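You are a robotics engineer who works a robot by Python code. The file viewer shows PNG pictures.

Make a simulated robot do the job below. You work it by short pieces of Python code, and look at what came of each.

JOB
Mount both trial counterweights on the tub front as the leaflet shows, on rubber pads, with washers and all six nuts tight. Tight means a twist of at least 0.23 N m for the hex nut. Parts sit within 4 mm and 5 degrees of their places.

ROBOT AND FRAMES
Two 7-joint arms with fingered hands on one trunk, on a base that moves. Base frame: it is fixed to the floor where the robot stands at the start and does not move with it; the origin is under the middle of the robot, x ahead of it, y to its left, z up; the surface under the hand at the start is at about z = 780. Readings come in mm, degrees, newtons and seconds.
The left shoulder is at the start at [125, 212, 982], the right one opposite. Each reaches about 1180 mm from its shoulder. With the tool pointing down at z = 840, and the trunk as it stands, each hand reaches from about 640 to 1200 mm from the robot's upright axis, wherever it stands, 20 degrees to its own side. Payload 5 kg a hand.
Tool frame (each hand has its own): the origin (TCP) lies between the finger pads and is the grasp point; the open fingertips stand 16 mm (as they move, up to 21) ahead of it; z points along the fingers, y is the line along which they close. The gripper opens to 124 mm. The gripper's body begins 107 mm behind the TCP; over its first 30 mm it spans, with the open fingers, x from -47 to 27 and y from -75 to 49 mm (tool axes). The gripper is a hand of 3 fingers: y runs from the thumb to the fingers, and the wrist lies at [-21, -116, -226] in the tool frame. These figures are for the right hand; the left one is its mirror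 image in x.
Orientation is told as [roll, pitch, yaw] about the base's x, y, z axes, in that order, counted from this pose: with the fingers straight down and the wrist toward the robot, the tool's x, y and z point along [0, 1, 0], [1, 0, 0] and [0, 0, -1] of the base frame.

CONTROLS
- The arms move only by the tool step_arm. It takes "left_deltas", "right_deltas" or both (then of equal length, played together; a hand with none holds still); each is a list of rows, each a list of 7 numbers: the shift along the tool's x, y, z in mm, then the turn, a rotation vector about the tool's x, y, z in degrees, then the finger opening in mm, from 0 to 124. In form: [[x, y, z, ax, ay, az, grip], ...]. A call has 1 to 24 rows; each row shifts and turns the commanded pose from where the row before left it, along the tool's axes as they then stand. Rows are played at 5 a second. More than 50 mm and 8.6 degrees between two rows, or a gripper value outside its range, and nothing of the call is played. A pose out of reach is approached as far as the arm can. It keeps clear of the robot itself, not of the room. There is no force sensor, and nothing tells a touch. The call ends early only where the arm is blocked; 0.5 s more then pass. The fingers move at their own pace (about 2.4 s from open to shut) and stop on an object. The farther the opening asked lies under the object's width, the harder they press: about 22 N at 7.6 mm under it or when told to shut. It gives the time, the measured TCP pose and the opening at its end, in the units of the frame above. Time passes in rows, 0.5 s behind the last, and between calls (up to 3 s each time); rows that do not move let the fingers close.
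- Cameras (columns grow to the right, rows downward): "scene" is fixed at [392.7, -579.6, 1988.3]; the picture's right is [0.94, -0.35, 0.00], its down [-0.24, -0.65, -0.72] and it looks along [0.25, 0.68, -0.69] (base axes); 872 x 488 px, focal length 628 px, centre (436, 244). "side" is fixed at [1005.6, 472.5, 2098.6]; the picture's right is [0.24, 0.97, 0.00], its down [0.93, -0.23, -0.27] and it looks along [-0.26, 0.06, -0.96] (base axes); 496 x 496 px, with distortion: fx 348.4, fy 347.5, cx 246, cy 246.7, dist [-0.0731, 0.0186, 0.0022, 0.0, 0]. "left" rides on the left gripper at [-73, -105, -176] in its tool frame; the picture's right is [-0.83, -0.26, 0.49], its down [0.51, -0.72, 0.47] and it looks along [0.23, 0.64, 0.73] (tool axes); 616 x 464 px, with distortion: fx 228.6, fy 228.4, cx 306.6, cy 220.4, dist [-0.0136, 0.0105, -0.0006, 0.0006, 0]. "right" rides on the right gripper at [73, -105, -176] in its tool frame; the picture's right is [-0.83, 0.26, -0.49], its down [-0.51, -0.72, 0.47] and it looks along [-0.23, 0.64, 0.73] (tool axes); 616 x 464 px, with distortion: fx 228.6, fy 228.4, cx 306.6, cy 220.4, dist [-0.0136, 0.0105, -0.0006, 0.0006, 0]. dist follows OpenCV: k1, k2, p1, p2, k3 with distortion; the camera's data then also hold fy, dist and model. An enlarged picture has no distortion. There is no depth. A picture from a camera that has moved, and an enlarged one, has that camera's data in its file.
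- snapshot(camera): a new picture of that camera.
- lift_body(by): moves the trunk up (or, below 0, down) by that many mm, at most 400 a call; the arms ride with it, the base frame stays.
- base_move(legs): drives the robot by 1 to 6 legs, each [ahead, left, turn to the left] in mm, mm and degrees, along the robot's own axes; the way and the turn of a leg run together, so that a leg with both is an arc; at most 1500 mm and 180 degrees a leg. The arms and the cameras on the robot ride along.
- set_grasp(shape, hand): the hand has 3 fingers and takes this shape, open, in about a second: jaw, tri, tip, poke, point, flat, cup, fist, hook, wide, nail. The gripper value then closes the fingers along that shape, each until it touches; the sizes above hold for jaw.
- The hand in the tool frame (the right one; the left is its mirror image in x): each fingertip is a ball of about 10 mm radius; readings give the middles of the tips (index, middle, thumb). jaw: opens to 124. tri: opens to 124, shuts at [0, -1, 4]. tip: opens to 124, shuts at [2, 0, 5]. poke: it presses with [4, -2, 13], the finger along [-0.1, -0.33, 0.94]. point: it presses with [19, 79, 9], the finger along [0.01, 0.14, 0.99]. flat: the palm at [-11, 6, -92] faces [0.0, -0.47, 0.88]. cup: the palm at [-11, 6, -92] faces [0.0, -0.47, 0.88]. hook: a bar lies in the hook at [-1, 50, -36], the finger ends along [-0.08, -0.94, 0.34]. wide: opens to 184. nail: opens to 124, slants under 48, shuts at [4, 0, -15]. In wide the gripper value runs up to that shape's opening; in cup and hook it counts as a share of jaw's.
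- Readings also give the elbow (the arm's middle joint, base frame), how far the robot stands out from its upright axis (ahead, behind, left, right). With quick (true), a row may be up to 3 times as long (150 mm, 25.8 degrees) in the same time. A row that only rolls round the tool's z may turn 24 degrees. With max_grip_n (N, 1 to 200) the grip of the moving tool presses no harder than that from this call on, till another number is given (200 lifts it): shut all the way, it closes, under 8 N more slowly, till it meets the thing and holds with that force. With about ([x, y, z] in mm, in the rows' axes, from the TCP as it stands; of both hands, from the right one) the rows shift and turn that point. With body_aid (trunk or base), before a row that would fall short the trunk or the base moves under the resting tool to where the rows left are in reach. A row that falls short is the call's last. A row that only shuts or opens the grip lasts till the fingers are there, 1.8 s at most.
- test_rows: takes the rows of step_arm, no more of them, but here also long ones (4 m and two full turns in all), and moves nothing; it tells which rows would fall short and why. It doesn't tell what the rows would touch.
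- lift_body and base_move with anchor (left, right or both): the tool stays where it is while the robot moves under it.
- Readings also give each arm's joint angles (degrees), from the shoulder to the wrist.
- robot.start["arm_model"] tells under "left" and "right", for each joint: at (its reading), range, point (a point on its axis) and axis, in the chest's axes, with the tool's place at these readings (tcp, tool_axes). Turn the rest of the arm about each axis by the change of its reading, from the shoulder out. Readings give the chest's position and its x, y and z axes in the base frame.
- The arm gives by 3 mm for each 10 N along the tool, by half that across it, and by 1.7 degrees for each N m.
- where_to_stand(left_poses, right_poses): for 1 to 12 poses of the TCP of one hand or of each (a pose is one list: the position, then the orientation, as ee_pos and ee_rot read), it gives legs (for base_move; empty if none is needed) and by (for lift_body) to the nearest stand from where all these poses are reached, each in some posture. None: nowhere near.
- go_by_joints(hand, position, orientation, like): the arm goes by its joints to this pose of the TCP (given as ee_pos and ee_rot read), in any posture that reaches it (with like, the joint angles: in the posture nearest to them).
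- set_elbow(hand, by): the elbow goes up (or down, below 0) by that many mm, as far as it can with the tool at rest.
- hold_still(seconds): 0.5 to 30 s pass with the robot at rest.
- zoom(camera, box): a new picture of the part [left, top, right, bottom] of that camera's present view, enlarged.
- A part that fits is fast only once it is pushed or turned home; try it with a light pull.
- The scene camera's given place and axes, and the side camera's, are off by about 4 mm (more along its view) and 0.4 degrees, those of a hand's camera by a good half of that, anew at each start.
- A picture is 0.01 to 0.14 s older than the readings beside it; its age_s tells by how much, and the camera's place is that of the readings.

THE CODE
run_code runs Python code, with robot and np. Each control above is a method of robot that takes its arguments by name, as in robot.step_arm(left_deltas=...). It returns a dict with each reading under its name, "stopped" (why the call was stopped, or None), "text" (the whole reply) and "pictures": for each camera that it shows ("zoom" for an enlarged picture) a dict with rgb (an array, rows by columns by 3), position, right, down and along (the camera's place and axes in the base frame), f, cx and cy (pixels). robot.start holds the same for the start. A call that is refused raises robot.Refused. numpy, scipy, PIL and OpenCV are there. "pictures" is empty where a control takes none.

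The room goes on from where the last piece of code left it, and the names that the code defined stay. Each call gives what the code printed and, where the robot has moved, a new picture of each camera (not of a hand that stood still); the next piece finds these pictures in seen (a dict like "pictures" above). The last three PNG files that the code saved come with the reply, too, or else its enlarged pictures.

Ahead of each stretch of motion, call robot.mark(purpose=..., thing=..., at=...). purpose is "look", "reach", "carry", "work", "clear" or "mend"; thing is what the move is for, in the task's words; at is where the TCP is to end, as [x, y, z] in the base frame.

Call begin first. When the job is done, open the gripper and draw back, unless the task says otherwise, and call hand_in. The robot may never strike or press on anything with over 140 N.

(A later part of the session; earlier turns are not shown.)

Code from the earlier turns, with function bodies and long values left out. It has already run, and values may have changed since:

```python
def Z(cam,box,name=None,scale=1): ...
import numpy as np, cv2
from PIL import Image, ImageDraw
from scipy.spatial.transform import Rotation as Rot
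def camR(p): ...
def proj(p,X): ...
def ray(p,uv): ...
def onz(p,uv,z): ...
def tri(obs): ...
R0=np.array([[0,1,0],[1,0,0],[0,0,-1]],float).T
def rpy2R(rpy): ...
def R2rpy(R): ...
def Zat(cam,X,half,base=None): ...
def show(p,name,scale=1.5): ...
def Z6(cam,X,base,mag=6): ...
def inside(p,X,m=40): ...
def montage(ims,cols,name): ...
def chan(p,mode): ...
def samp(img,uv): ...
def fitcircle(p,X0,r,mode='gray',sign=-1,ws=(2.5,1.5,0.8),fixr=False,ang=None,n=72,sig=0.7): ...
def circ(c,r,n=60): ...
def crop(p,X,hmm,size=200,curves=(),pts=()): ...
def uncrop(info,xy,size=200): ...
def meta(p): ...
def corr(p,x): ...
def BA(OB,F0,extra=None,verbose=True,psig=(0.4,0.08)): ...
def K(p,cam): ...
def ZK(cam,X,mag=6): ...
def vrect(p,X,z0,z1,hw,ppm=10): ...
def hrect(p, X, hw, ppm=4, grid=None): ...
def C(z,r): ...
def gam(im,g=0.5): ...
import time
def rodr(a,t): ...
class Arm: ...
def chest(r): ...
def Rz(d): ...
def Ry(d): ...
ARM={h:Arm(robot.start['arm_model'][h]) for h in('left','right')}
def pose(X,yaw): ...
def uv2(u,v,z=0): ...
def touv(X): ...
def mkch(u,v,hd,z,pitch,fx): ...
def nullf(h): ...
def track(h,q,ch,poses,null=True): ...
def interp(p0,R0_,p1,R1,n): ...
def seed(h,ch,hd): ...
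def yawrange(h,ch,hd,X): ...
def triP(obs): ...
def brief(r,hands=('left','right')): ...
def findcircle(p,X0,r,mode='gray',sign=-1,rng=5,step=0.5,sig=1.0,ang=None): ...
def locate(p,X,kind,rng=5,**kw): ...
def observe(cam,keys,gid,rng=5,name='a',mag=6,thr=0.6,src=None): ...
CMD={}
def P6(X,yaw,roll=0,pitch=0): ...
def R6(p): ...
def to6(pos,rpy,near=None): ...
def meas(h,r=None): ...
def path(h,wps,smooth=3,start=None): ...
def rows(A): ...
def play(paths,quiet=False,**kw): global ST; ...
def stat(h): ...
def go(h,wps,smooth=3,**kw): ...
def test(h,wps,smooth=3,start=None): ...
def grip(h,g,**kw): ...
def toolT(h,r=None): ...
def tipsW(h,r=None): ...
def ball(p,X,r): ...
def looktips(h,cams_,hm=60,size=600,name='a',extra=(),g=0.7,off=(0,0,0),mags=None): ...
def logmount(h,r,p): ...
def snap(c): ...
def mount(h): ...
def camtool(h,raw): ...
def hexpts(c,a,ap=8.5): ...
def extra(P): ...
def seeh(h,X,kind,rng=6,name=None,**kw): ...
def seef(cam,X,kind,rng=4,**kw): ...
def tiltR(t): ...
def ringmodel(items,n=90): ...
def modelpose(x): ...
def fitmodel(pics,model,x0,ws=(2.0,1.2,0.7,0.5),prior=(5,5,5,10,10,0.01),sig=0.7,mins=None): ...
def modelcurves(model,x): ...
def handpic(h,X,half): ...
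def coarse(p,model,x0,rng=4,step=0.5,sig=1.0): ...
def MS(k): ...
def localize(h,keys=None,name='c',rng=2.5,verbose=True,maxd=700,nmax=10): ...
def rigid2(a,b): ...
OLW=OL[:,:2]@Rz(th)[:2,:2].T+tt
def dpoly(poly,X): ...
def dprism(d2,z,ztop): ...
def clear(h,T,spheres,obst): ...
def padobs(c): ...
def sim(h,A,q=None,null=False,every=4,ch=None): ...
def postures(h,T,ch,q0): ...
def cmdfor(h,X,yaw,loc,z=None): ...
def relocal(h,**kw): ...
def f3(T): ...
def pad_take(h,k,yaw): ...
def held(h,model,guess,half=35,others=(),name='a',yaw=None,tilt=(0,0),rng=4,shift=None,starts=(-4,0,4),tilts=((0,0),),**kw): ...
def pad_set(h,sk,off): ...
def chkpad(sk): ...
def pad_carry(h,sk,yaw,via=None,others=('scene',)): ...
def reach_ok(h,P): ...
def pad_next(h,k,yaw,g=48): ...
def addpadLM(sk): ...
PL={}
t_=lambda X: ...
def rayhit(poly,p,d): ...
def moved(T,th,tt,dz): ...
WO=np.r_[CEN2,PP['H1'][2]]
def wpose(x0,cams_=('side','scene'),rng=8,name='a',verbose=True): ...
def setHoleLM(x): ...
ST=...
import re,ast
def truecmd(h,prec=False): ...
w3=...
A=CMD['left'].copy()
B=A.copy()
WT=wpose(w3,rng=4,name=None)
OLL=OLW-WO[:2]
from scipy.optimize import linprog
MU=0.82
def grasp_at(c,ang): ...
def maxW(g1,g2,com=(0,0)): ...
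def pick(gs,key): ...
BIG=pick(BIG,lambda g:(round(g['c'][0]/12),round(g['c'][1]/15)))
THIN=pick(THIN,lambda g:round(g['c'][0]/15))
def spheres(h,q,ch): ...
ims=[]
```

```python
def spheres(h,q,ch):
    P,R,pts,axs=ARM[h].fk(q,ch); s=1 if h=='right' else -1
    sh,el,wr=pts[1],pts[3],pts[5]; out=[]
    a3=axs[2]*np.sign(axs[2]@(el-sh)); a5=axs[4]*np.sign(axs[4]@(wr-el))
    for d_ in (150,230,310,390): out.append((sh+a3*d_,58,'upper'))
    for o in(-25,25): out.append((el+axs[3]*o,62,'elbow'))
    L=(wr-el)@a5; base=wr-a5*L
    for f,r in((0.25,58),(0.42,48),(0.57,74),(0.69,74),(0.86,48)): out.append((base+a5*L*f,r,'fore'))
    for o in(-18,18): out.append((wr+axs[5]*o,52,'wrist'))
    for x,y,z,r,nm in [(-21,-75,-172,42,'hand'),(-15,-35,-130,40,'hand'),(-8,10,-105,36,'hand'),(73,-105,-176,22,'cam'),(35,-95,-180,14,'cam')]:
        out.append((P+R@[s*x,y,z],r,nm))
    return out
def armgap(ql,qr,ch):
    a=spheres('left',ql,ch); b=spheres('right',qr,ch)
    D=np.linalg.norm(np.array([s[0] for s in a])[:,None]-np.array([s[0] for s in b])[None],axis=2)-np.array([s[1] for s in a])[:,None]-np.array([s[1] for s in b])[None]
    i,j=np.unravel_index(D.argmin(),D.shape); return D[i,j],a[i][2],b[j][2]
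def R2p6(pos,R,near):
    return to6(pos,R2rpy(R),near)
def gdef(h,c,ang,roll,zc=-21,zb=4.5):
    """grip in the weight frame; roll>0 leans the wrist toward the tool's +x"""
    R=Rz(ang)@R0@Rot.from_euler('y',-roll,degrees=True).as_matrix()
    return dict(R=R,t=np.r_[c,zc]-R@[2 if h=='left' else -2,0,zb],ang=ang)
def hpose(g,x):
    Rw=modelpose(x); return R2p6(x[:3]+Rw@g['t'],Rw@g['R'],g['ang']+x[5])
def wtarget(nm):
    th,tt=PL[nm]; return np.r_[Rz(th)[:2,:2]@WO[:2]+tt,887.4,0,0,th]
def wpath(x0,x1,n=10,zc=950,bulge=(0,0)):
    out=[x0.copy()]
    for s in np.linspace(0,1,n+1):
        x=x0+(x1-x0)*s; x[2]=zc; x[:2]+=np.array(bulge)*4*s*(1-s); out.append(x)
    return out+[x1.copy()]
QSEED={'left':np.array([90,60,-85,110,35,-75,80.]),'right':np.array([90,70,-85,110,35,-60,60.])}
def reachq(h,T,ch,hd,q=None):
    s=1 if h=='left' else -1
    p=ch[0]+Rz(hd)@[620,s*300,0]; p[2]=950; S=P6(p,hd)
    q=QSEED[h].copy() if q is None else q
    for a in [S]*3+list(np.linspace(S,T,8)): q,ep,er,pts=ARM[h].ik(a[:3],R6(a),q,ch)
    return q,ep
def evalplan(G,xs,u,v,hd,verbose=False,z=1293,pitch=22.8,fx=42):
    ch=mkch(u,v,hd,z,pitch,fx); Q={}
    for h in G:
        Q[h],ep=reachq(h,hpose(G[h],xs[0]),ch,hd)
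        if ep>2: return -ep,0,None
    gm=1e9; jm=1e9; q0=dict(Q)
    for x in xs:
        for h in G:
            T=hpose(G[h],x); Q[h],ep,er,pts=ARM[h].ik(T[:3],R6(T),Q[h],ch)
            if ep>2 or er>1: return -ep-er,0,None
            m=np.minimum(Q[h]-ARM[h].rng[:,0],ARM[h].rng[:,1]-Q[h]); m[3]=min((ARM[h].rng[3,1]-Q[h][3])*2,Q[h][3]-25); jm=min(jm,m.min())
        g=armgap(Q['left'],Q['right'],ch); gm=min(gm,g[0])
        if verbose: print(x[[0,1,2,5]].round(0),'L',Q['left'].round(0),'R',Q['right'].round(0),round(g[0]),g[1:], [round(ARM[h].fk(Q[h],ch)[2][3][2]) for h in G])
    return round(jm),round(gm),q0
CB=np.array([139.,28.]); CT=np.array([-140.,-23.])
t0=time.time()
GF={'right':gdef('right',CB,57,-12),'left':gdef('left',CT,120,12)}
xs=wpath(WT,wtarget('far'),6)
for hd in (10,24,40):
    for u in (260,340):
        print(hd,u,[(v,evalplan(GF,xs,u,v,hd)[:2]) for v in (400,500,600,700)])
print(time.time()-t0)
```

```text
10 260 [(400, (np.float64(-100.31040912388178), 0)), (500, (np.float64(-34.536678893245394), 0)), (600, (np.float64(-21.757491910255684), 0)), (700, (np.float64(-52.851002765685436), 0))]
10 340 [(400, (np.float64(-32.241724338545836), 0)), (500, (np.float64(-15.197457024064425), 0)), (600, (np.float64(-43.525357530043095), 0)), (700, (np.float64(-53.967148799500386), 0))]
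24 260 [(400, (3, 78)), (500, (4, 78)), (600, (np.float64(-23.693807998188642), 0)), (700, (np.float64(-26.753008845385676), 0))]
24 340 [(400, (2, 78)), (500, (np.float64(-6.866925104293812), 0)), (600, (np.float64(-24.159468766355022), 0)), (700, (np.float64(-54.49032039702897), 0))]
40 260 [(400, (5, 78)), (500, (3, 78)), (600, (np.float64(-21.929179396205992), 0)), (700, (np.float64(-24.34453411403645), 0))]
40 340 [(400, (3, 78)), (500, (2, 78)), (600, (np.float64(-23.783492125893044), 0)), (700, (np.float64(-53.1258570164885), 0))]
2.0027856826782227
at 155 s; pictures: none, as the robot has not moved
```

```python
evalplan(GF,xs,260,450,32,True)
out=[]
for rl in (-10,0,12,25):
  for rr in (0,-12,-25):
    G_={'right':gdef('right',CB,57,rr),'left':gdef('left',CT,120,rl)}
    for hd in (24,40,55):
        for u in (200,270,340):
            for v in (250,330,410,490):
                j,g,_=evalplan(G_,xs,u,v,hd)
                if j>0: out.append((j,g,rl,rr,hd,u,v))
out.sort(key=lambda o:-min(o[0],o[1]/3))
for o in out[:25]: print(o)
```

```text
[ 590. 1130.  860.   -0.] L [  78.   49.  -77.  114.   36. -113.  149.] R [ 93.   5. -83.  53.  65. -44.  30.] 78 ('cam', 'cam') [1129, 1101]
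[ 590. 1130.  950.   -0.] L [ 101.   52.  -93.  118.   52. -112.  156.] R [ 98.   8. -81.  59.  66. -50.  33.] 78 ('cam', 'cam') [1172, 1216]
[ 647. 1043.  950.  -16.] L [ 102.   47.  -95.  118.   47. -107.  146.] R [ 98.  23. -83.  78.  55. -55.  56.] 78 ('cam', 'cam') [1173, 1217]
[703. 956. 950. -32.] L [ 104.   41.  -96.  116.   44. -100.  136.] R [ 96.  36. -82.  90.  47. -62.  72.] 78 ('cam', 'cam') [1175, 1220]
[759. 869. 950. -48.] L [105.  34. -97. 110.  42. -91. 124.] R [ 95.  47. -81.  98.  43. -68.  85.] 78 ('cam', 'cam') [1181, 1223]
[815. 782. 950. -63.] L [106.  26. -97. 101.  42. -80. 111.] R [ 93.  57. -80. 103.  40. -74.  95.] 78 ('cam', 'cam') [1190, 1225]
[871. 695. 950. -79.] L [106.  16. -97.  88.  46. -68.  96.] R [ 91.  64. -79. 105.  40. -79. 105.] 78 ('cam', 'cam') [1202, 1225]
[927. 608. 950. -95.] L [106.   3. -96.  69.  54. -55.  75.] R [ 90.  70. -78. 105.  41. -84. 114.] 78 ('cam', 'cam') [1214, 1221]
[927. 608. 887. -95.] L [102.   2. -98.  65.  51. -52.  76.] R [ 86.  68. -80. 102.  37. -79. 117.] 78 ('cam', 'cam') [1195, 1188]
(19, 147, 25, -25, 40, 340, 250)
(18, 122, 25, -12, 55, 270, 250)
(18, 122, 25, -12, 55, 340, 250)
(18, 147, 25, -25, 55, 270, 250)
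(13, 105, 12, -25, 40, 340, 250)
(13, 147, 25, -25, 55, 340, 250)
(12, 63, 12, 0, 55, 270, 250)
(12, 78, 12, -12, 55, 270, 250)
(12, 105, 12, -25, 55, 270, 250)
(12, 103, 25, 0, 55, 270, 250)
(11, 78, 12, -12, 40, 340, 250)
(11, 103, 25, 0, 40, 270, 330)
(11, 103, 25, 0, 55, 270, 330)
(11, 122, 25, -12, 40, 270, 330)
(11, 122, 25, -12, 40, 340, 250)
(11, 122, 25, -12, 55, 270, 330)
(11, 147, 25, -25, 40, 270, 330)
(11, 147, 25, -25, 55, 270, 330)
(10, 63, 12, 0, 55, 340, 250)
(10, 78, 12, -12, 55, 340, 250)
(10, 105, 12, -25, 55, 340, 250)
(10, 103, 25, 0, 40, 340, 330)
(10, 103, 25, 0, 55, 340, 250)
(10, 122, 25, -12, 40, 340, 330)
(10, 147, 25, -25, 40, 340, 330)
at 155 s; pictures: none, as the robot has not moved
```

```python
def nulll(h):
    a=ARM[h]
    def f(q):
        lo=q-a.rng[:,0]; hi=a.rng[:,1]-q
        z=np.clip(30-lo,0,None)**2/30-np.clip(30-hi,0,None)**2/30; z[3]=0
        return z
    return f
def evalplan(G,xs,u,v,hd,verbose=False,z=1293,pitch=22.8,fx=42):
    ch=mkch(u,v,hd,z,pitch,fx); Q={}
    for h in G:
        T=hpose(G[h],xs[0]); Q[h],ep=reachq(h,T,ch,hd)
        for _ in range(3): Q[h],ep,er,pts=ARM[h].ik(T[:3],R6(T),Q[h],ch,null=nulll(h),gain=0.5)
        if ep>2: return -round(ep),0,None
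    gm=1e9; jm=1e9; q0=dict(Q)
    for x in xs:
        for h in G:
            T=hpose(G[h],x); Q[h],ep,er,pts=ARM[h].ik(T[:3],R6(T),Q[h],ch,null=nulll(h),gain=0.3)
            if ep>2 or er>1: return -round(ep+er),0,None
            m=np.minimum(Q[h]-ARM[h].rng[:,0],ARM[h].rng[:,1]-Q[h]); m[3]=min((ARM[h].rng[3,1]-Q[h][3])*2,Q[h][3]-25); jm=min(jm,m.min())
        g=armgap(Q['left'],Q['right'],ch); gm=min(gm,g[0])
        if verbose: print(x[[0,1,2,5]].round(0),'L',Q['left'].round(0),'R',Q['right'].round(0),round(g[0]),g[1:], [round(ARM[h].fk(Q[h],ch)[2][3][2]) for h in G])
    return round(jm),round(gm),q0
GF={'right':gdef('right',CB,57,-10),'left':gdef('left',CT,117,10)}
xs=wpath(WT,wtarget('far'),5)
WL=np.r_[WO[:2],819.4,0,0,0]; xn=wpath(WL,wtarget('near'),5)
combos={'a':(-123,-60),'b':(57,-60),'c':(57,120),'d':(-123,120)}
for hd in (10,24,40):
    for u in (220,300,380):
        print('far',hd,u,[(v,*evalplan(GF,xs,u,v,hd)[:2]) for v in (300,400,500,600)])
for nm,(al,ar) in combos.items():
    out=[]
    for rl,rr in ((0,0),(12,-12),(-12,12)):
        G_={'left':gdef('left',CB,al,rl),'right':gdef('right',CT,ar,rr)}
        for hd in (0,24,45):
            for u in (150,250,350):
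                for v in (300,450,600,750):
                    j,g,_=evalplan(G_,xn,u,v,hd)
                    if j>0: out.append((j,g,rl,rr,hd,u,v))
    out.sort(key=lambda o:-min(o[0],o[1]/3)); print('near',nm,out[:10])
```

```text
far 10 220 [(300, -174, 0), (400, -101, 0), (500, -30, 0), (600, 1, 58)]
far 10 300 [(300, -109, 0), (400, -35, 0), (500, 4, 73), (600, -21, 0)]
far 10 380 [(300, -125, 0), (400, -10, 0), (500, -14, 0), (600, -43, 0)]
far 24 220 [(300, -221, 0), (400, -23, 0), (500, 5, 73), (600, 3, 73)]
far 24 300 [(300, -26, 0), (400, 6, 73), (500, 2, 73), (600, -24, 0)]
far 24 380 [(300, 5, 73), (400, 4, 73), (500, -6, 0), (600, -24, 0)]
far 40 220 [(300, -10, 0), (400, 11, 73), (500, 1, 73), (600, -49, 0)]
far 40 300 [(300, 12, 73), (400, 9, 73), (500, 7, 73), (600, -24, 0)]
far 40 380 [(300, 11, 73), (400, 6, 73), (500, 2, 73), (600, -24, 0)]
near a [(1, 74, -12, 12, 0, 350, 750), (2, -23, 0, 0, 0, 250, 750)]
near b []
near c []
near d [(15, 154, -12, 12, 24, 350, 600), (12, 92, 0, 0, 24, 350, 450), (11, 125, 0, 0, 24, 350, 600), (8, 50, 12, -12, 24, 350, 450), (8, 137, -12, 12, 0, 250, 600), (7, 114, 0, 0, 0, 250, 600), (7, 159, 0, 0, 0, 350, 600), (7, 117, 12, -12, 0, 350, 600), (6, 141, 0, 0, 0, 250, 750), (6, 166, 0, 0, 0, 350, 750)]
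at 155 s; pictures: none, as the robot has not moved
```

```python
HI=dict(z=1375,pitch=14,fx=15)
for kw in ({},HI):
    out=[]
    for hd in (30,40,50,60):
        for u in (220,280,340):
            for v in (220,300,380,460):
                j,g,_=evalplan(GF,xs,u,v,hd,**kw)
                if j>0: out.append((j,g,hd,u,v))
    out.sort(key=lambda o:-min(o[0],o[1]/3)); print('far',kw,out[:8])
    for nm in 'ad':
        al,ar=combos[nm]; out=[]
        for rl,rr in ((0,0),(-12,12)):
            G_={'left':gdef('left',CB,al+3,rl),'right':gdef('right',CT,ar,rr)}
            for hd in ((-40,-25,-10,5) if nm=='a' else (10,24,38)):
                for u in (220,290,360):
                    for v in ((650,750,850,950) if nm=='a' else (400,480,560,640)):
                        j,g,_=evalplan(G_,xn,u,v,hd,**kw)
                        if j>0: out.append((j,g,rl,rr,hd,u,v))
        out.sort(key=lambda o:-min(o[0],o[1]/3)); print('near',nm,kw,out[:8])
```

```text
far {} [(16, 73, 60, 340, 220), (13, 73, 50, 280, 300), (12, 73, 40, 280, 300), (12, 73, 50, 340, 300), (12, 73, 60, 340, 300), (11, 73, 30, 340, 300), (11, 73, 40, 220, 380), (11, 73, 40, 340, 300)]
near a {} [(11, 86, 0, 0, -10, 290, 950), (11, 111, -12, 12, -10, 360, 950), (11, 61, -12, 12, 5, 290, 950), (9, 82, -12, 12, -10, 290, 950), (9, 56, -12, 12, 5, 290, 850), (8, 93, -12, 12, 5, 360, 950), (7, 126, 0, 0, -10, 360, 950), (6, 40, -12, 12, -10, 220, 950)]
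near d {} [(16, 150, -12, 12, 24, 360, 560), (14, 136, -12, 12, 10, 290, 560), (13, 124, 0, 0, 24, 360, 560), (13, 191, -12, 12, 10, 360, 640), (12, 175, -12, 12, 24, 360, 640), (11, 106, 0, 0, 24, 360, 480), (11, 164, -12, 12, 10, 290, 640), (11, 129, -12, 12, 24, 290, 640)]
far {'z': 1375, 'pitch': 14, 'fx': 15} [(16, 73, 50, 340, 300), (16, 73, 60, 340, 220), (13, 73, 40, 340, 300), (12, 73, 40, 280, 380), (11, 73, 30, 340, 380), (11, 73, 40, 340, 380), (11, 73, 50, 340, 380), (9, 73, 40, 280, 460)]
near a {'z': 1375, 'pitch': 14, 'fx': 15} [(10, 82, -12, 12, -10, 290, 950), (10, 89, -12, 12, 5, 360, 950), (9, 117, -12, 12, -10, 360, 950), (8, 146, 0, 0, -10, 360, 950), (8, 88, -12, 12, 5, 360, 850), (6, 38, -12, 12, 5, 290, 850), (6, 77, -12, 12, 5, 360, 750), (5, 157, 0, 0, -25, 360, 950)]
near d {'z': 1375, 'pitch': 14, 'fx': 15} [(20, 153, 0, 0, 10, 360, 640), (18, 137, 0, 0, 10, 360, 560), (18, 177, -12, 12, 10, 360, 560), (11, 165, -12, 12, 24, 360, 640), (10, 120, 0, 0, 10, 360, 480), (10, 194, -12, 12, 10, 360, 640), (10, 116, -12, 12, 24, 360, 480), (8, 156, -12, 12, 10, 290, 640)]
at 155 s; pictures: none, as the robot has not moved
```

```python
print(evalplan(GF,xs,310,310,43,True)[:2])
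def legs_to(u,v,hd):
    x,y,h0=ST['robot x, y, heading']; d=uv2(u,v)[:2]-[x,y]; dth=hd-h0
    b=Rz(-h0-dth/2)[:2,:2]@d/np.sinc(np.radians(dth)/2/np.pi)
    return [[round(float(b[0]),1),round(float(b[1]),1),round(float(dth),1)]]
L=legs_to(310,310,43); print(L)
TR=hpose(GF['right'],WT); TL=hpose(GF['left'],WT)
robot.mark(purpose='reach',thing='trial counterweight',at=f3(TR))
r=robot.base_move(legs=L,anchor='both'); ST=r; print(r['text']); print(touv(np.array(r['robot x, y, heading'])))
for h in('left','right'): print(h,truecmd(h,True),CMD[h],meas(h))
```

```text
[ 590. 1130.  860.   -0.] L [ 90.  53. -89. 110.  38. -99. 138.] R [ 93.   6. -83.  55.  54. -48.  46.] 73 ('cam', 'cam') [1129, 1162]
[ 590. 1130.  950.   -0.] L [  98.   55.  -89.  115.   45. -104.  136.] R [ 98.   9. -81.  60.  56. -54.  47.] 73 ('cam', 'cam') [1172, 1208]
[ 658. 1025.  950.  -19.] L [101.  50. -92. 117.  42. -97. 126.] R [ 97.  27. -82.  85.  45. -66.  73.] 73 ('cam', 'cam') [1167, 1213]
[725. 921. 950. -38.] L [102.  43. -94. 115.  40. -88. 115.] R [ 94.  42. -81. 101.  39. -76.  90.] 73 ('cam', 'cam') [1168, 1213]
[792. 816. 950. -57.] L [103.  33. -95. 108.  41. -78. 102.] R [ 91.  55. -79. 112.  38. -86. 104.] 73 ('cam', 'cam') [1179, 1212]
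[860. 712. 950. -76.] L [104.  22. -95.  97.  45. -67.  87.] R [ 88.  66. -78. 118.  39. -92. 117.] 73 ('cam', 'cam') [1199, 1213]
[927. 608. 950. -95.] L [105.   7. -95.  79.  55. -54.  66.] R [ 86.  76. -77. 120.  43. -97. 129.] 73 ('cam', 'cam') [1224, 1214]
[927. 608. 887. -95.] L [101.   6. -97.  76.  51. -51.  67.] R [ 82.  74. -81. 117.  38. -92. 132.] 73 ('cam', 'cam') [1205, 1180]
(11, 73)
[[95.6, -15.7, 19.1]]
t: 158.3
left_ee_pos: [587.7, 1160.8, 903.0]
left_ee_rot: [0.1, -0.1, 102.7]
left_grip_width: 110.7
left_shape: jaw
left_fingertips: [[-7.3, 65.0, 5.5], [16.3, 65.1, 5.3], [1.2, -66.6, 4.0]]
left_joint angles: [95.4, 39.1, -83.7, 88.8, 41.7, -97.9, 108.9]
left_elbow: [152.4, 1061.2, 1175.4]
right_ee_pos: [843.3, 41.0, 961.6]
right_ee_rot: [0.2, 0.2, 14.7]
right_grip_width: 47.9
right_shape: nail
right_fingertips: [[3.3, 34.0, -14.7], [-13.2, -3.7, -56.6], [1.2, -34.7, -15.7]]
right_joint angles: [85.1, 133.6, -96.6, 122.7, 69.4, -23.1, 33.6]
right_elbow: [395.3, -164.5, 1423.4]
trunk travel left (down, up): [-477.0, 86.0]
robot x, y, heading: [159.2, 408.3, 42.6]
stands out: [880.0, 305.0, 571.0, 786.0]
chest position: [188.9, 435.5, 1295.2]
chest axes: [[0.6805, 0.6235, -0.385], [-0.6755, 0.7374, 0.0001], [0.284, 0.26, 0.9229]]
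[310.97 308.79]
left [ 588.47 1161.01  903.67] [ 583.48 1165.65  905.      0.      0.    103.    110.  ] [ 587.7  1160.8   903.      0.08    0.12  102.7 ]
right [843.33  40.85 962.07] [843.8   45.79 960.     0.     0.    15.    47.  ] [843.3   41.   961.6    0.14   0.24  14.7 ]
at 158 s; pictures: scene, right, left, side
```

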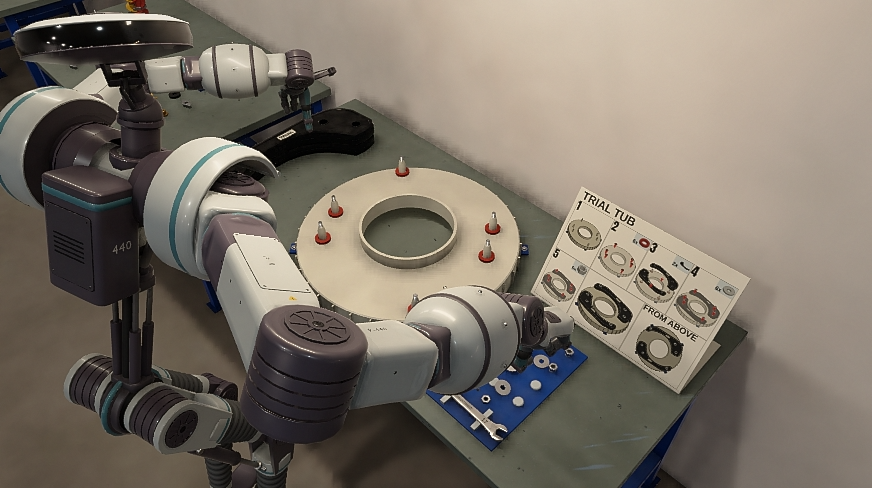

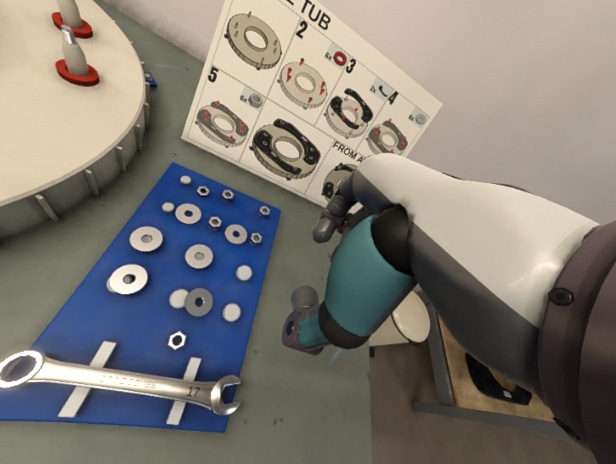

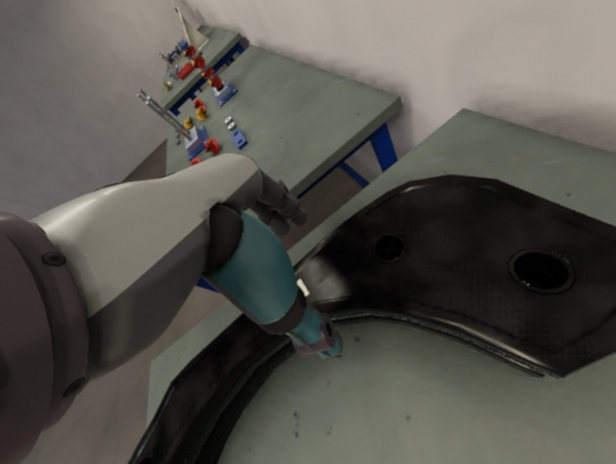

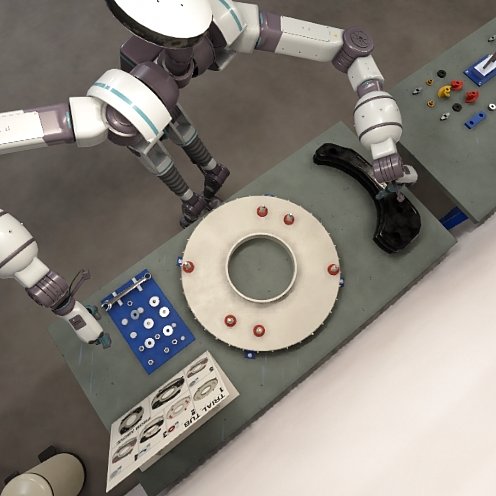

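```python
def sync(h,n=14):
    ft=np.array(ST[h+'_fingertips']); rs=np.random.RandomState(1); D=[];T=[]
    for k in range(n):
        d=rs.uniform(-1,1,3)*[160,160,80]-[0,0,80]
        r=robot.test_rows(**{h+'_deltas':[[float(d[0]),float(d[1]),float(d[2]),0,0,0,float(min(CMD[h][6],124))]]})
        m=re.search(r'\(base frame\): (\[\[.*\]\])',r['text'])
        if m: D+=list(d+ft); T+=ast.literal_eval(m.group(1))
    D=np.array(D); T=np.array(T); cd,ct=D.mean(0),T.mean(0)
    R=Rot.align_vectors(T-ct,D-cd)[0].as_matrix(); t=ct-R@cd
    new=R2p6(t,R,CMD[h][5]); print('sync',h,new,'was',CMD[h][:6],'rms',np.sqrt(((D@R.T+t-T)**2).mean()).round(2))
    CMD[h][:6]=new
sync('left'); sync('right')
def both(paths):
    n=max(len(A) for A in paths.values()); return {h:np.vstack([A]+[A[-1:]]*(n-len(A))) for h,A in paths.items()}
def test2(paths):
    paths=both(paths); n=len(paths['left']); idx=np.unique(np.linspace(0,n-1,min(n,25)).round().astype(int))
    print(robot.test_rows(**{h+'_deltas':[r_[:6]+[min(r_[6],124)] for r_ in rows(A[idx])] for h,A in paths.items()})['text'])
def sim2(paths,every=3):
    paths=both(paths); ch=chest(ST); Q={h:np.array(ST[h+'_joint angles']) for h in paths}
    for i in range(len(paths['left'])):
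        e=0
        for h in paths:
            a=paths[h][i]; Q[h],ep,er,pts=ARM[h].ik(a[:3],R6(a),Q[h],ch); e=max(e,ep)
        if i%every==0 or i==len(paths['left'])-1:
            g=armgap(Q['left'],Q['right'],ch); print(i,'L',Q['left'].round(0),'R',Q['right'].round(0),round(g[0]),g[1:],[round(ARM[h].fk(Q[h],ch)[2][3][2]) for h in paths],'SHORT' if e>2 else '')
def up(T,dz): Q=T.copy(); Q[2]+=dz; return Q
def back(T,d): Q=T.copy(); Q[:3]-=R6(T)[:,2]*d; return Q
W1=P6(uv2(930,150,985),30)
PR=path('right',[(W1,184,48),(up(back(TR,70),40),184,48),(back(TR,55),170,25)])
PLf=path('left',[(up(back(TL,60),10),80,30),(back(TL,55),76,20)])
xsf=wpath(WT,wtarget('far'),8)
full={h:np.vstack([P_,[np.r_[hpose(GF[h],x),0] for x in xsf]]) for h,P_ in both({'left':PLf,'right':PR}).items()}
sim2(full)
red={h:np.vstack([A[:len(PR)][np.linspace(0,len(PR)-1,12).round().astype(int)],A[len(PR):]]) for h,A in full.items()}
test2(red)
```

```text
sync left [ 588.44 1161.13  903.61    0.3     0.1   102.82] was [ 583.48 1165.65  905.      0.      0.    103.  ] rms 0.38
sync right [843.14  41.   962.09   0.23   0.24  14.68] was [843.8   45.79 960.     0.     0.    15.  ] rms 0.48
0 L [ 95.  39. -84.  89.  42. -98. 109.] R [ 85. 134. -97. 123.  69. -23.  34.] 548 ('upper', 'upper') [1175, 1424] 
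3 L [  93.   45.  -83.   98.   41. -101.  117.] R [ 91. 129. -95. 131.  57. -34.  46.] 560 ('upper', 'upper') [1171, 1386] 
6 L [  90.   53.  -81.  111.   40. -104.  130.] R [ 96. 117. -94. 139.  48. -49.  60.] 579 ('upper', 'upper') [1170, 1338] 
9 L [  88.   55.  -81.  115.   39. -104.  134.] R [ 99.  98. -91. 141.  44. -63.  71.] 502 ('wrist', 'cam') [1165, 1295] 
12 L [  88.   55.  -81.  115.   39. -104.  134.] R [100.  78. -89. 136.  44. -73.  77.] 382 ('wrist', 'cam') [1165, 1259] 
15 L [  88.   55.  -81.  115.   39. -104.  134.] R [101.  61. -89. 126.  46. -73.  77.] 280 ('wrist', 'cam') [1165, 1236] 
18 L [  88.   55.  -81.  115.   39. -104.  134.] R [102.  46. -88. 112.  48. -70.  74.] 194 ('wrist', 'cam') [1165, 1220] 
21 L [  88.   55.  -81.  115.   39. -104.  134.] R [102.  31. -88.  94.  52. -64.  66.] 127 ('cam', 'cam') [1165, 1209] 
24 L [  88.   55.  -81.  115.   39. -104.  134.] R [102.  15. -87.  71.  58. -56.  54.] 90 ('cam', 'cam') [1165, 1202] 
27 L [  88.   55.  -81.  115.   39. -104.  134.] R [100.   8. -87.  59.  60. -50.  47.] 89 ('cam', 'cam') [1165, 1182] 
30 L [  85.   53.  -83.  110.   36. -100.  135.] R [ 95.   6. -88.  53.  58. -45.  47.] 73 ('cam', 'cam') [1144, 1147] 
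33 L [ 92.  49. -83. 117.  37. -98. 119.] R [100.  31. -88.  89.  45. -65.  80.] 73 ('cam', 'cam') [1173, 1196] 
36 L [ 96.  33. -86. 107.  38. -81.  96.] R [ 97.  56. -87. 112.  39. -84. 109.] 73 ('cam', 'cam') [1169, 1207] 
39 L [ 99.   8. -88.  79.  51. -59.  62.] R [ 93.  75. -85. 119.  43. -96. 130.] 73 ('cam', 'cam') [1178, 1236] 
40 L [ 95.   7. -90.  76.  47. -55.  62.] R [ 89.  73. -88. 116.  39. -91. 134.] 73 ('cam', 'cam') [1146, 1218] 
every row is in reach
left fingertips at the last pose, as now bent (base frame): [[980.0, 764.0, 868.0], [971.0, 786.0, 864.0], [855.0, 723.0, 867.0]]
right fingertips at the last pose, as now bent (base frame): [[971.0, 447.0, 886.0], [926.0, 452.0, 925.0], [915.0, 488.0, 887.0]]
at 158 s; pictures: scene, side
```

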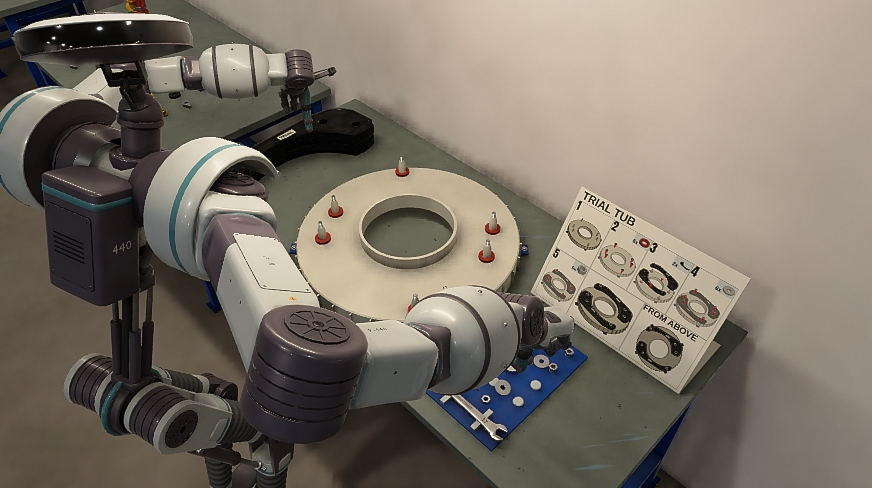

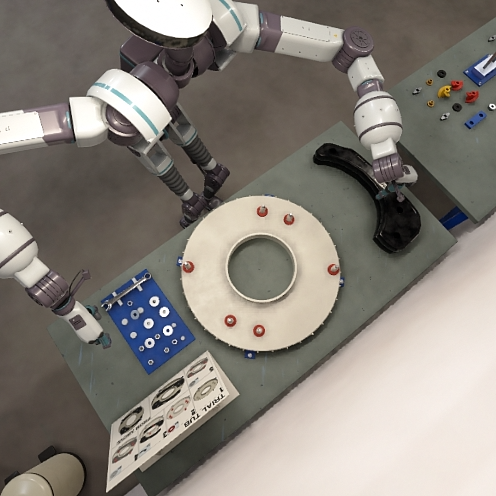

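```python
ST=robot.set_grasp(shape='wide',hand='right'); CMD['right'][6]=184
W1=P6(uv2(985,130,985),30)
PR=path('right',[(W1,184,48),(up(back(TR,70),35),170,48),(back(TR,50),166,22)])
PLf=path('left',[(up(back(TL,60),10),80,22),(back(TL,50),74,15)])
play({'left':PLf,'right':PR})
looktips('right',['right','scene','side'],120,600,g=0.5,name='a')
looktips('left',['left','scene','side'],90,600,g=0.5,name='b')
```

```text
t 167.6 left at [ 443.4  1103.2   892.2     4.29   -8.93  116.82] err [-0.33 -0.8  -0.5  -0.21 -0.05  0.06] grip 74.5 tips [[-8.6, 46.6, 4.8], [15.5, 46.3, 5.6], [0.0, -47.9, 3.5]] q [86.7, 55.1, -80.8, 114.3, 38.5, -104.0, 133.9] elbow [10.6, 1063.5, 1164.8]
t 167.6 right at [ 736.9  1153.    893.2     5.54    8.32   56.91] err [ 0.99 -0.08  0.79  0.06 -0.1   0.15] grip 165.6 tips [[7.6, 91.7, -9.7], [-16.1, 93.9, -10.1], [-0.5, -95.2, -10.3]] q [97.3, 7.9, -85.1, 57.9, 57.5, -49.7, 46.5] elbow [709.6, 581.8, 1166.1]
at 168 s; pictures: scene, right, left, side, a.png, b.png
```

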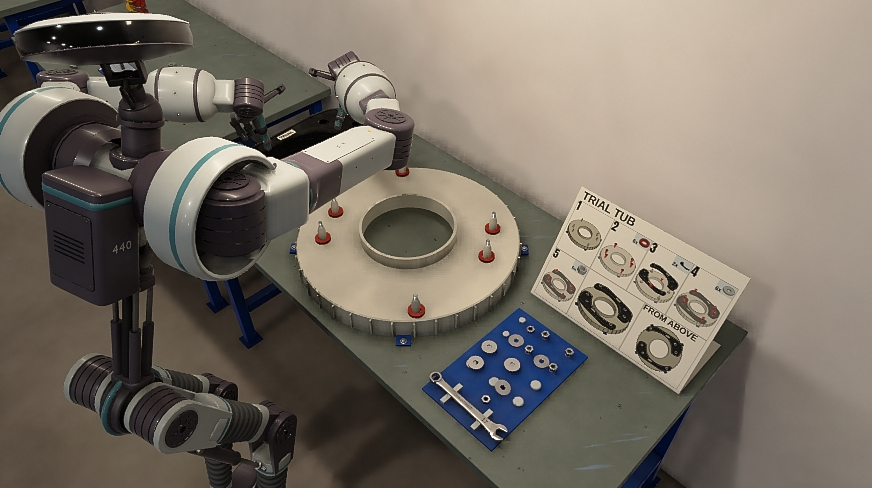

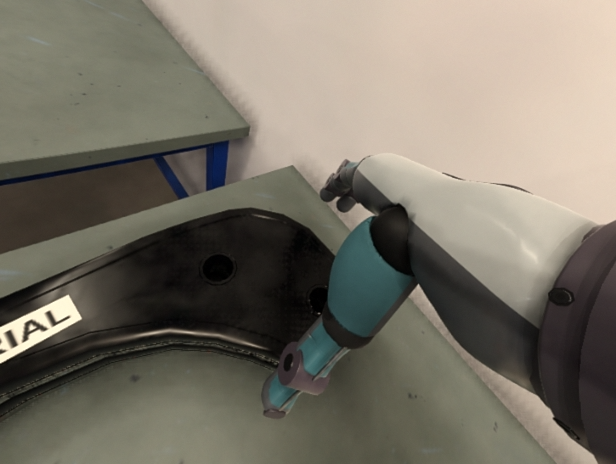

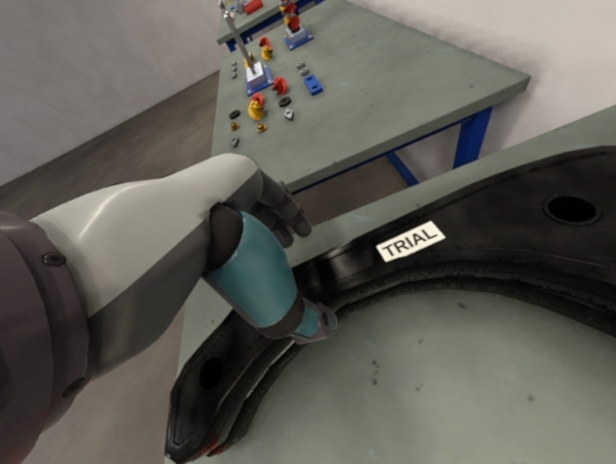

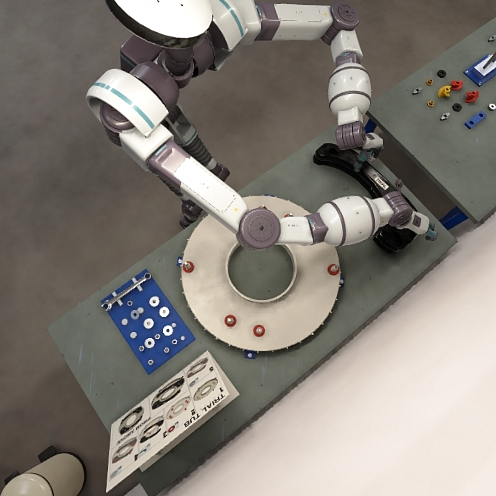

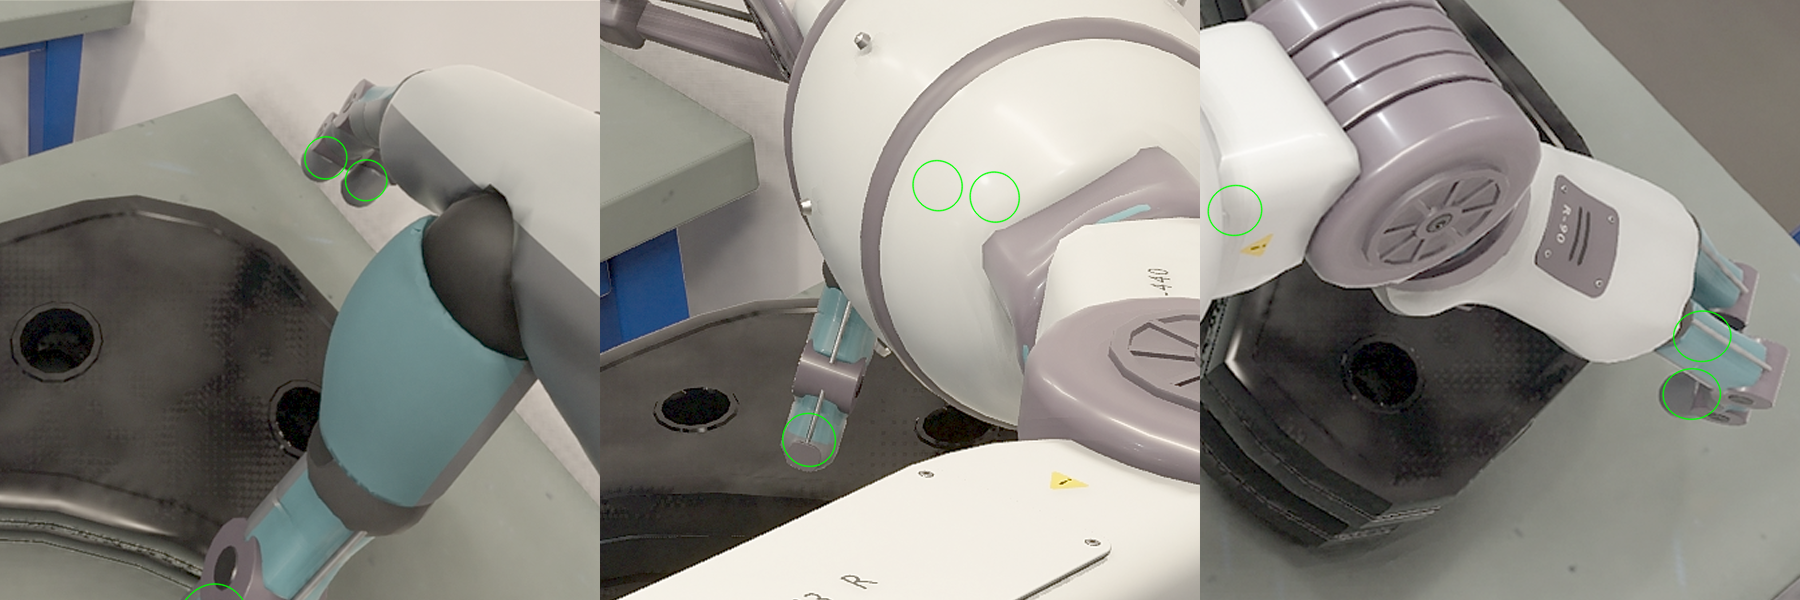

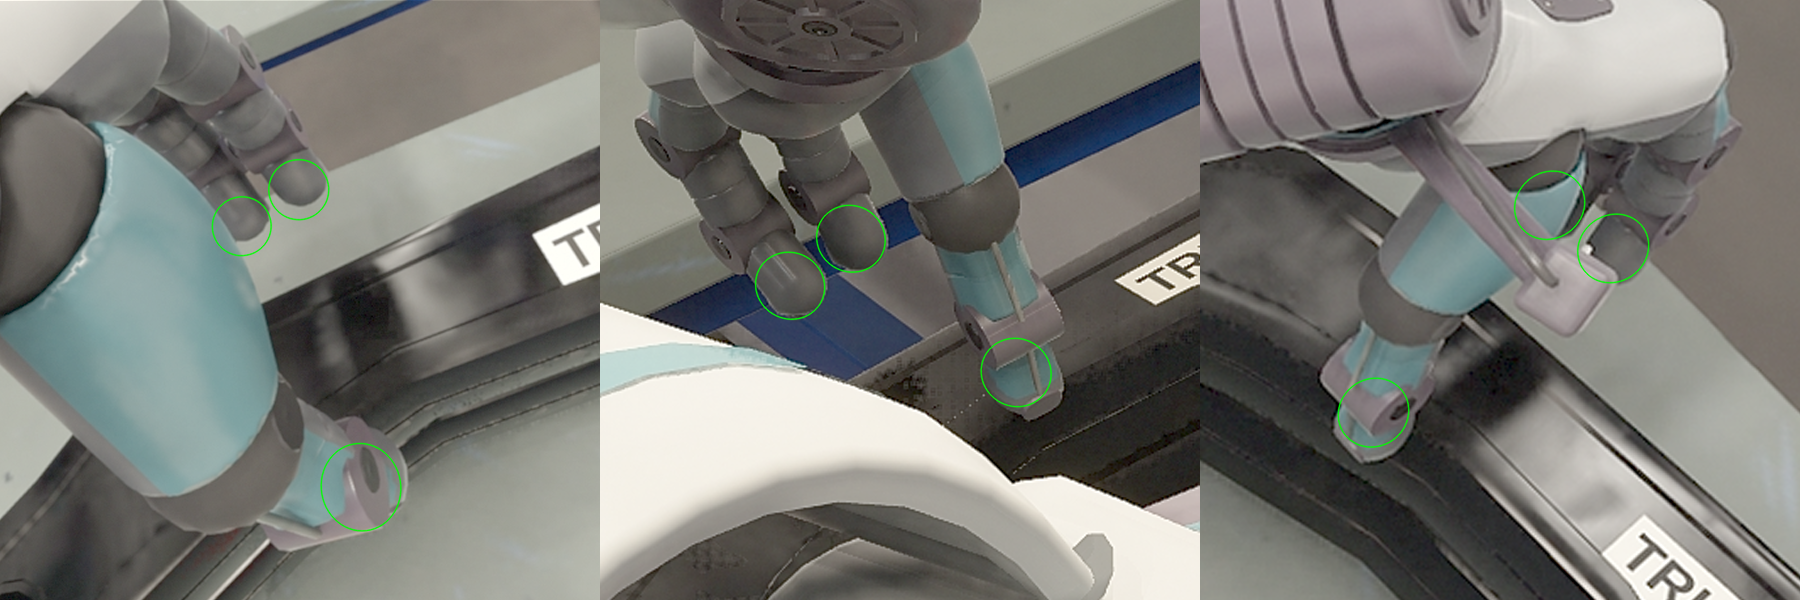

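```python
GF={'right':gdef('right',CB,57,-10,zc=-22,zb=-3.5),'left':gdef('left',CT,117,10,zc=-22)}
TR=hpose(GF['right'],WT); TL=hpose(GF['left'],WT)
robot.mark(purpose='reach',thing='trial counterweight',at=f3(TR))
play({'left':path('left',[(TL,72,13)],2),'right':path('right',[(TR,164,14)],2)})
play({h:np.array([CMD[h],np.r_[CMD[h][:6],0]]) for h in('left','right')},max_grip_n=200)
ST=robot.hold_still(seconds=1.0); stat('left'); stat('right')
M0={h:meas(h) for h in CMD}
looktips('right',['right','scene','side'],120,600,g=0.5,name='a')
looktips('left',['left','scene','side'],90,600,g=0.5,name='b')
w0=wpose(WT,cams_=('side','scene','left','right'),rng=4,name='c')
```

```text
t 169.2 left at [ 449.9  1106.7   842.3     4.29   -8.93  116.82] err [-1.54 -1.21 -0.15 -0.21 -0.05  0.06] grip 72.4 tips [[-8.8, 45.6, 5.2], [15.4, 46.4, 5.6], [0.0, -47.9, 3.5]] q [84.2, 53.1, -83.0, 110.3, 35.6, -100.2, 135.2] elbow [23.4, 1057.9, 1138.1]
t 169.2 right at [ 729.1  1156.4   834.      5.3     8.49   56.88] err [ 1.67 -2.2  -0.3  -0.18  0.07  0.13] grip 165.9 tips [[7.5, 91.5, -9.8], [-15.8, 91.9, -8.7], [-0.3, -94.7, -10.9]] q [94.2, 5.3, -86.5, 52.7, 56.4, -45.6, 45.8] elbow [687.5, 594.2, 1136.8]
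t 171.3 left at [ 450.5  1106.5   842.8     4.49   -8.82  117.  ] err [-0.94 -1.41  0.35 -0.    0.05  0.25] grip 49.3 tips [[-9.4, 37.2, 5.5], [15.7, 36.0, 4.3], [-0.2, -31.1, 2.6]] q [84.2, 53.0, -83.0, 110.3, 35.5, -100.3, 135.3] elbow [21.5, 1061.0, 1138.4]
t 171.3 right at [ 728.4  1158.6   834.2     5.53    8.45   56.8 ] err [ 0.97 -0.   -0.1   0.05  0.03  0.05] grip 150.2 tips [[7.9, 84.2, -4.9], [-16.2, 76.0, 3.8], [-0.2, -91.4, -8.5]] q [94.2, 5.2, -86.5, 52.7, 56.2, -45.6, 46.0] elbow [688.5, 595.4, 1137.9]
t 172.3 left at [ 450.7  1106.6   842.7     4.48   -8.83  116.9 ] err [-0.74 -1.31  0.25 -0.02  0.04  0.15] grip 48.7 tips [[-7.8, 35.8, 5.0], [15.7, 36.0, 4.3], [-0.2, -31.1, 2.6]] q [84.3, 53.1, -83.0, 110.3, 35.4, -100.2, 135.2] elbow [21.9, 1058.9, 1140.3]
t 172.3 right at [ 728.4  1158.6   834.1     5.55    8.44   56.7 ] err [ 0.97 -0.   -0.2   0.07  0.02 -0.05] grip 151.9 tips [[7.9, 84.2, -4.9], [-16.2, 76.0, 3.8], [1.1, -92.0, -8.9]] q [94.2, 5.3, -86.6, 52.8, 56.0, -45.5, 46.2] elbow [687.4, 592.4, 1139.0]
weight [ 590.34 1131.51  859.55   -0.07    0.93   -0.36] n 5 res 0.67 holes z [856.84 858.32 863.57]
at 172 s; pictures: scene, right, left, side, a.png, b.png, c.png
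```

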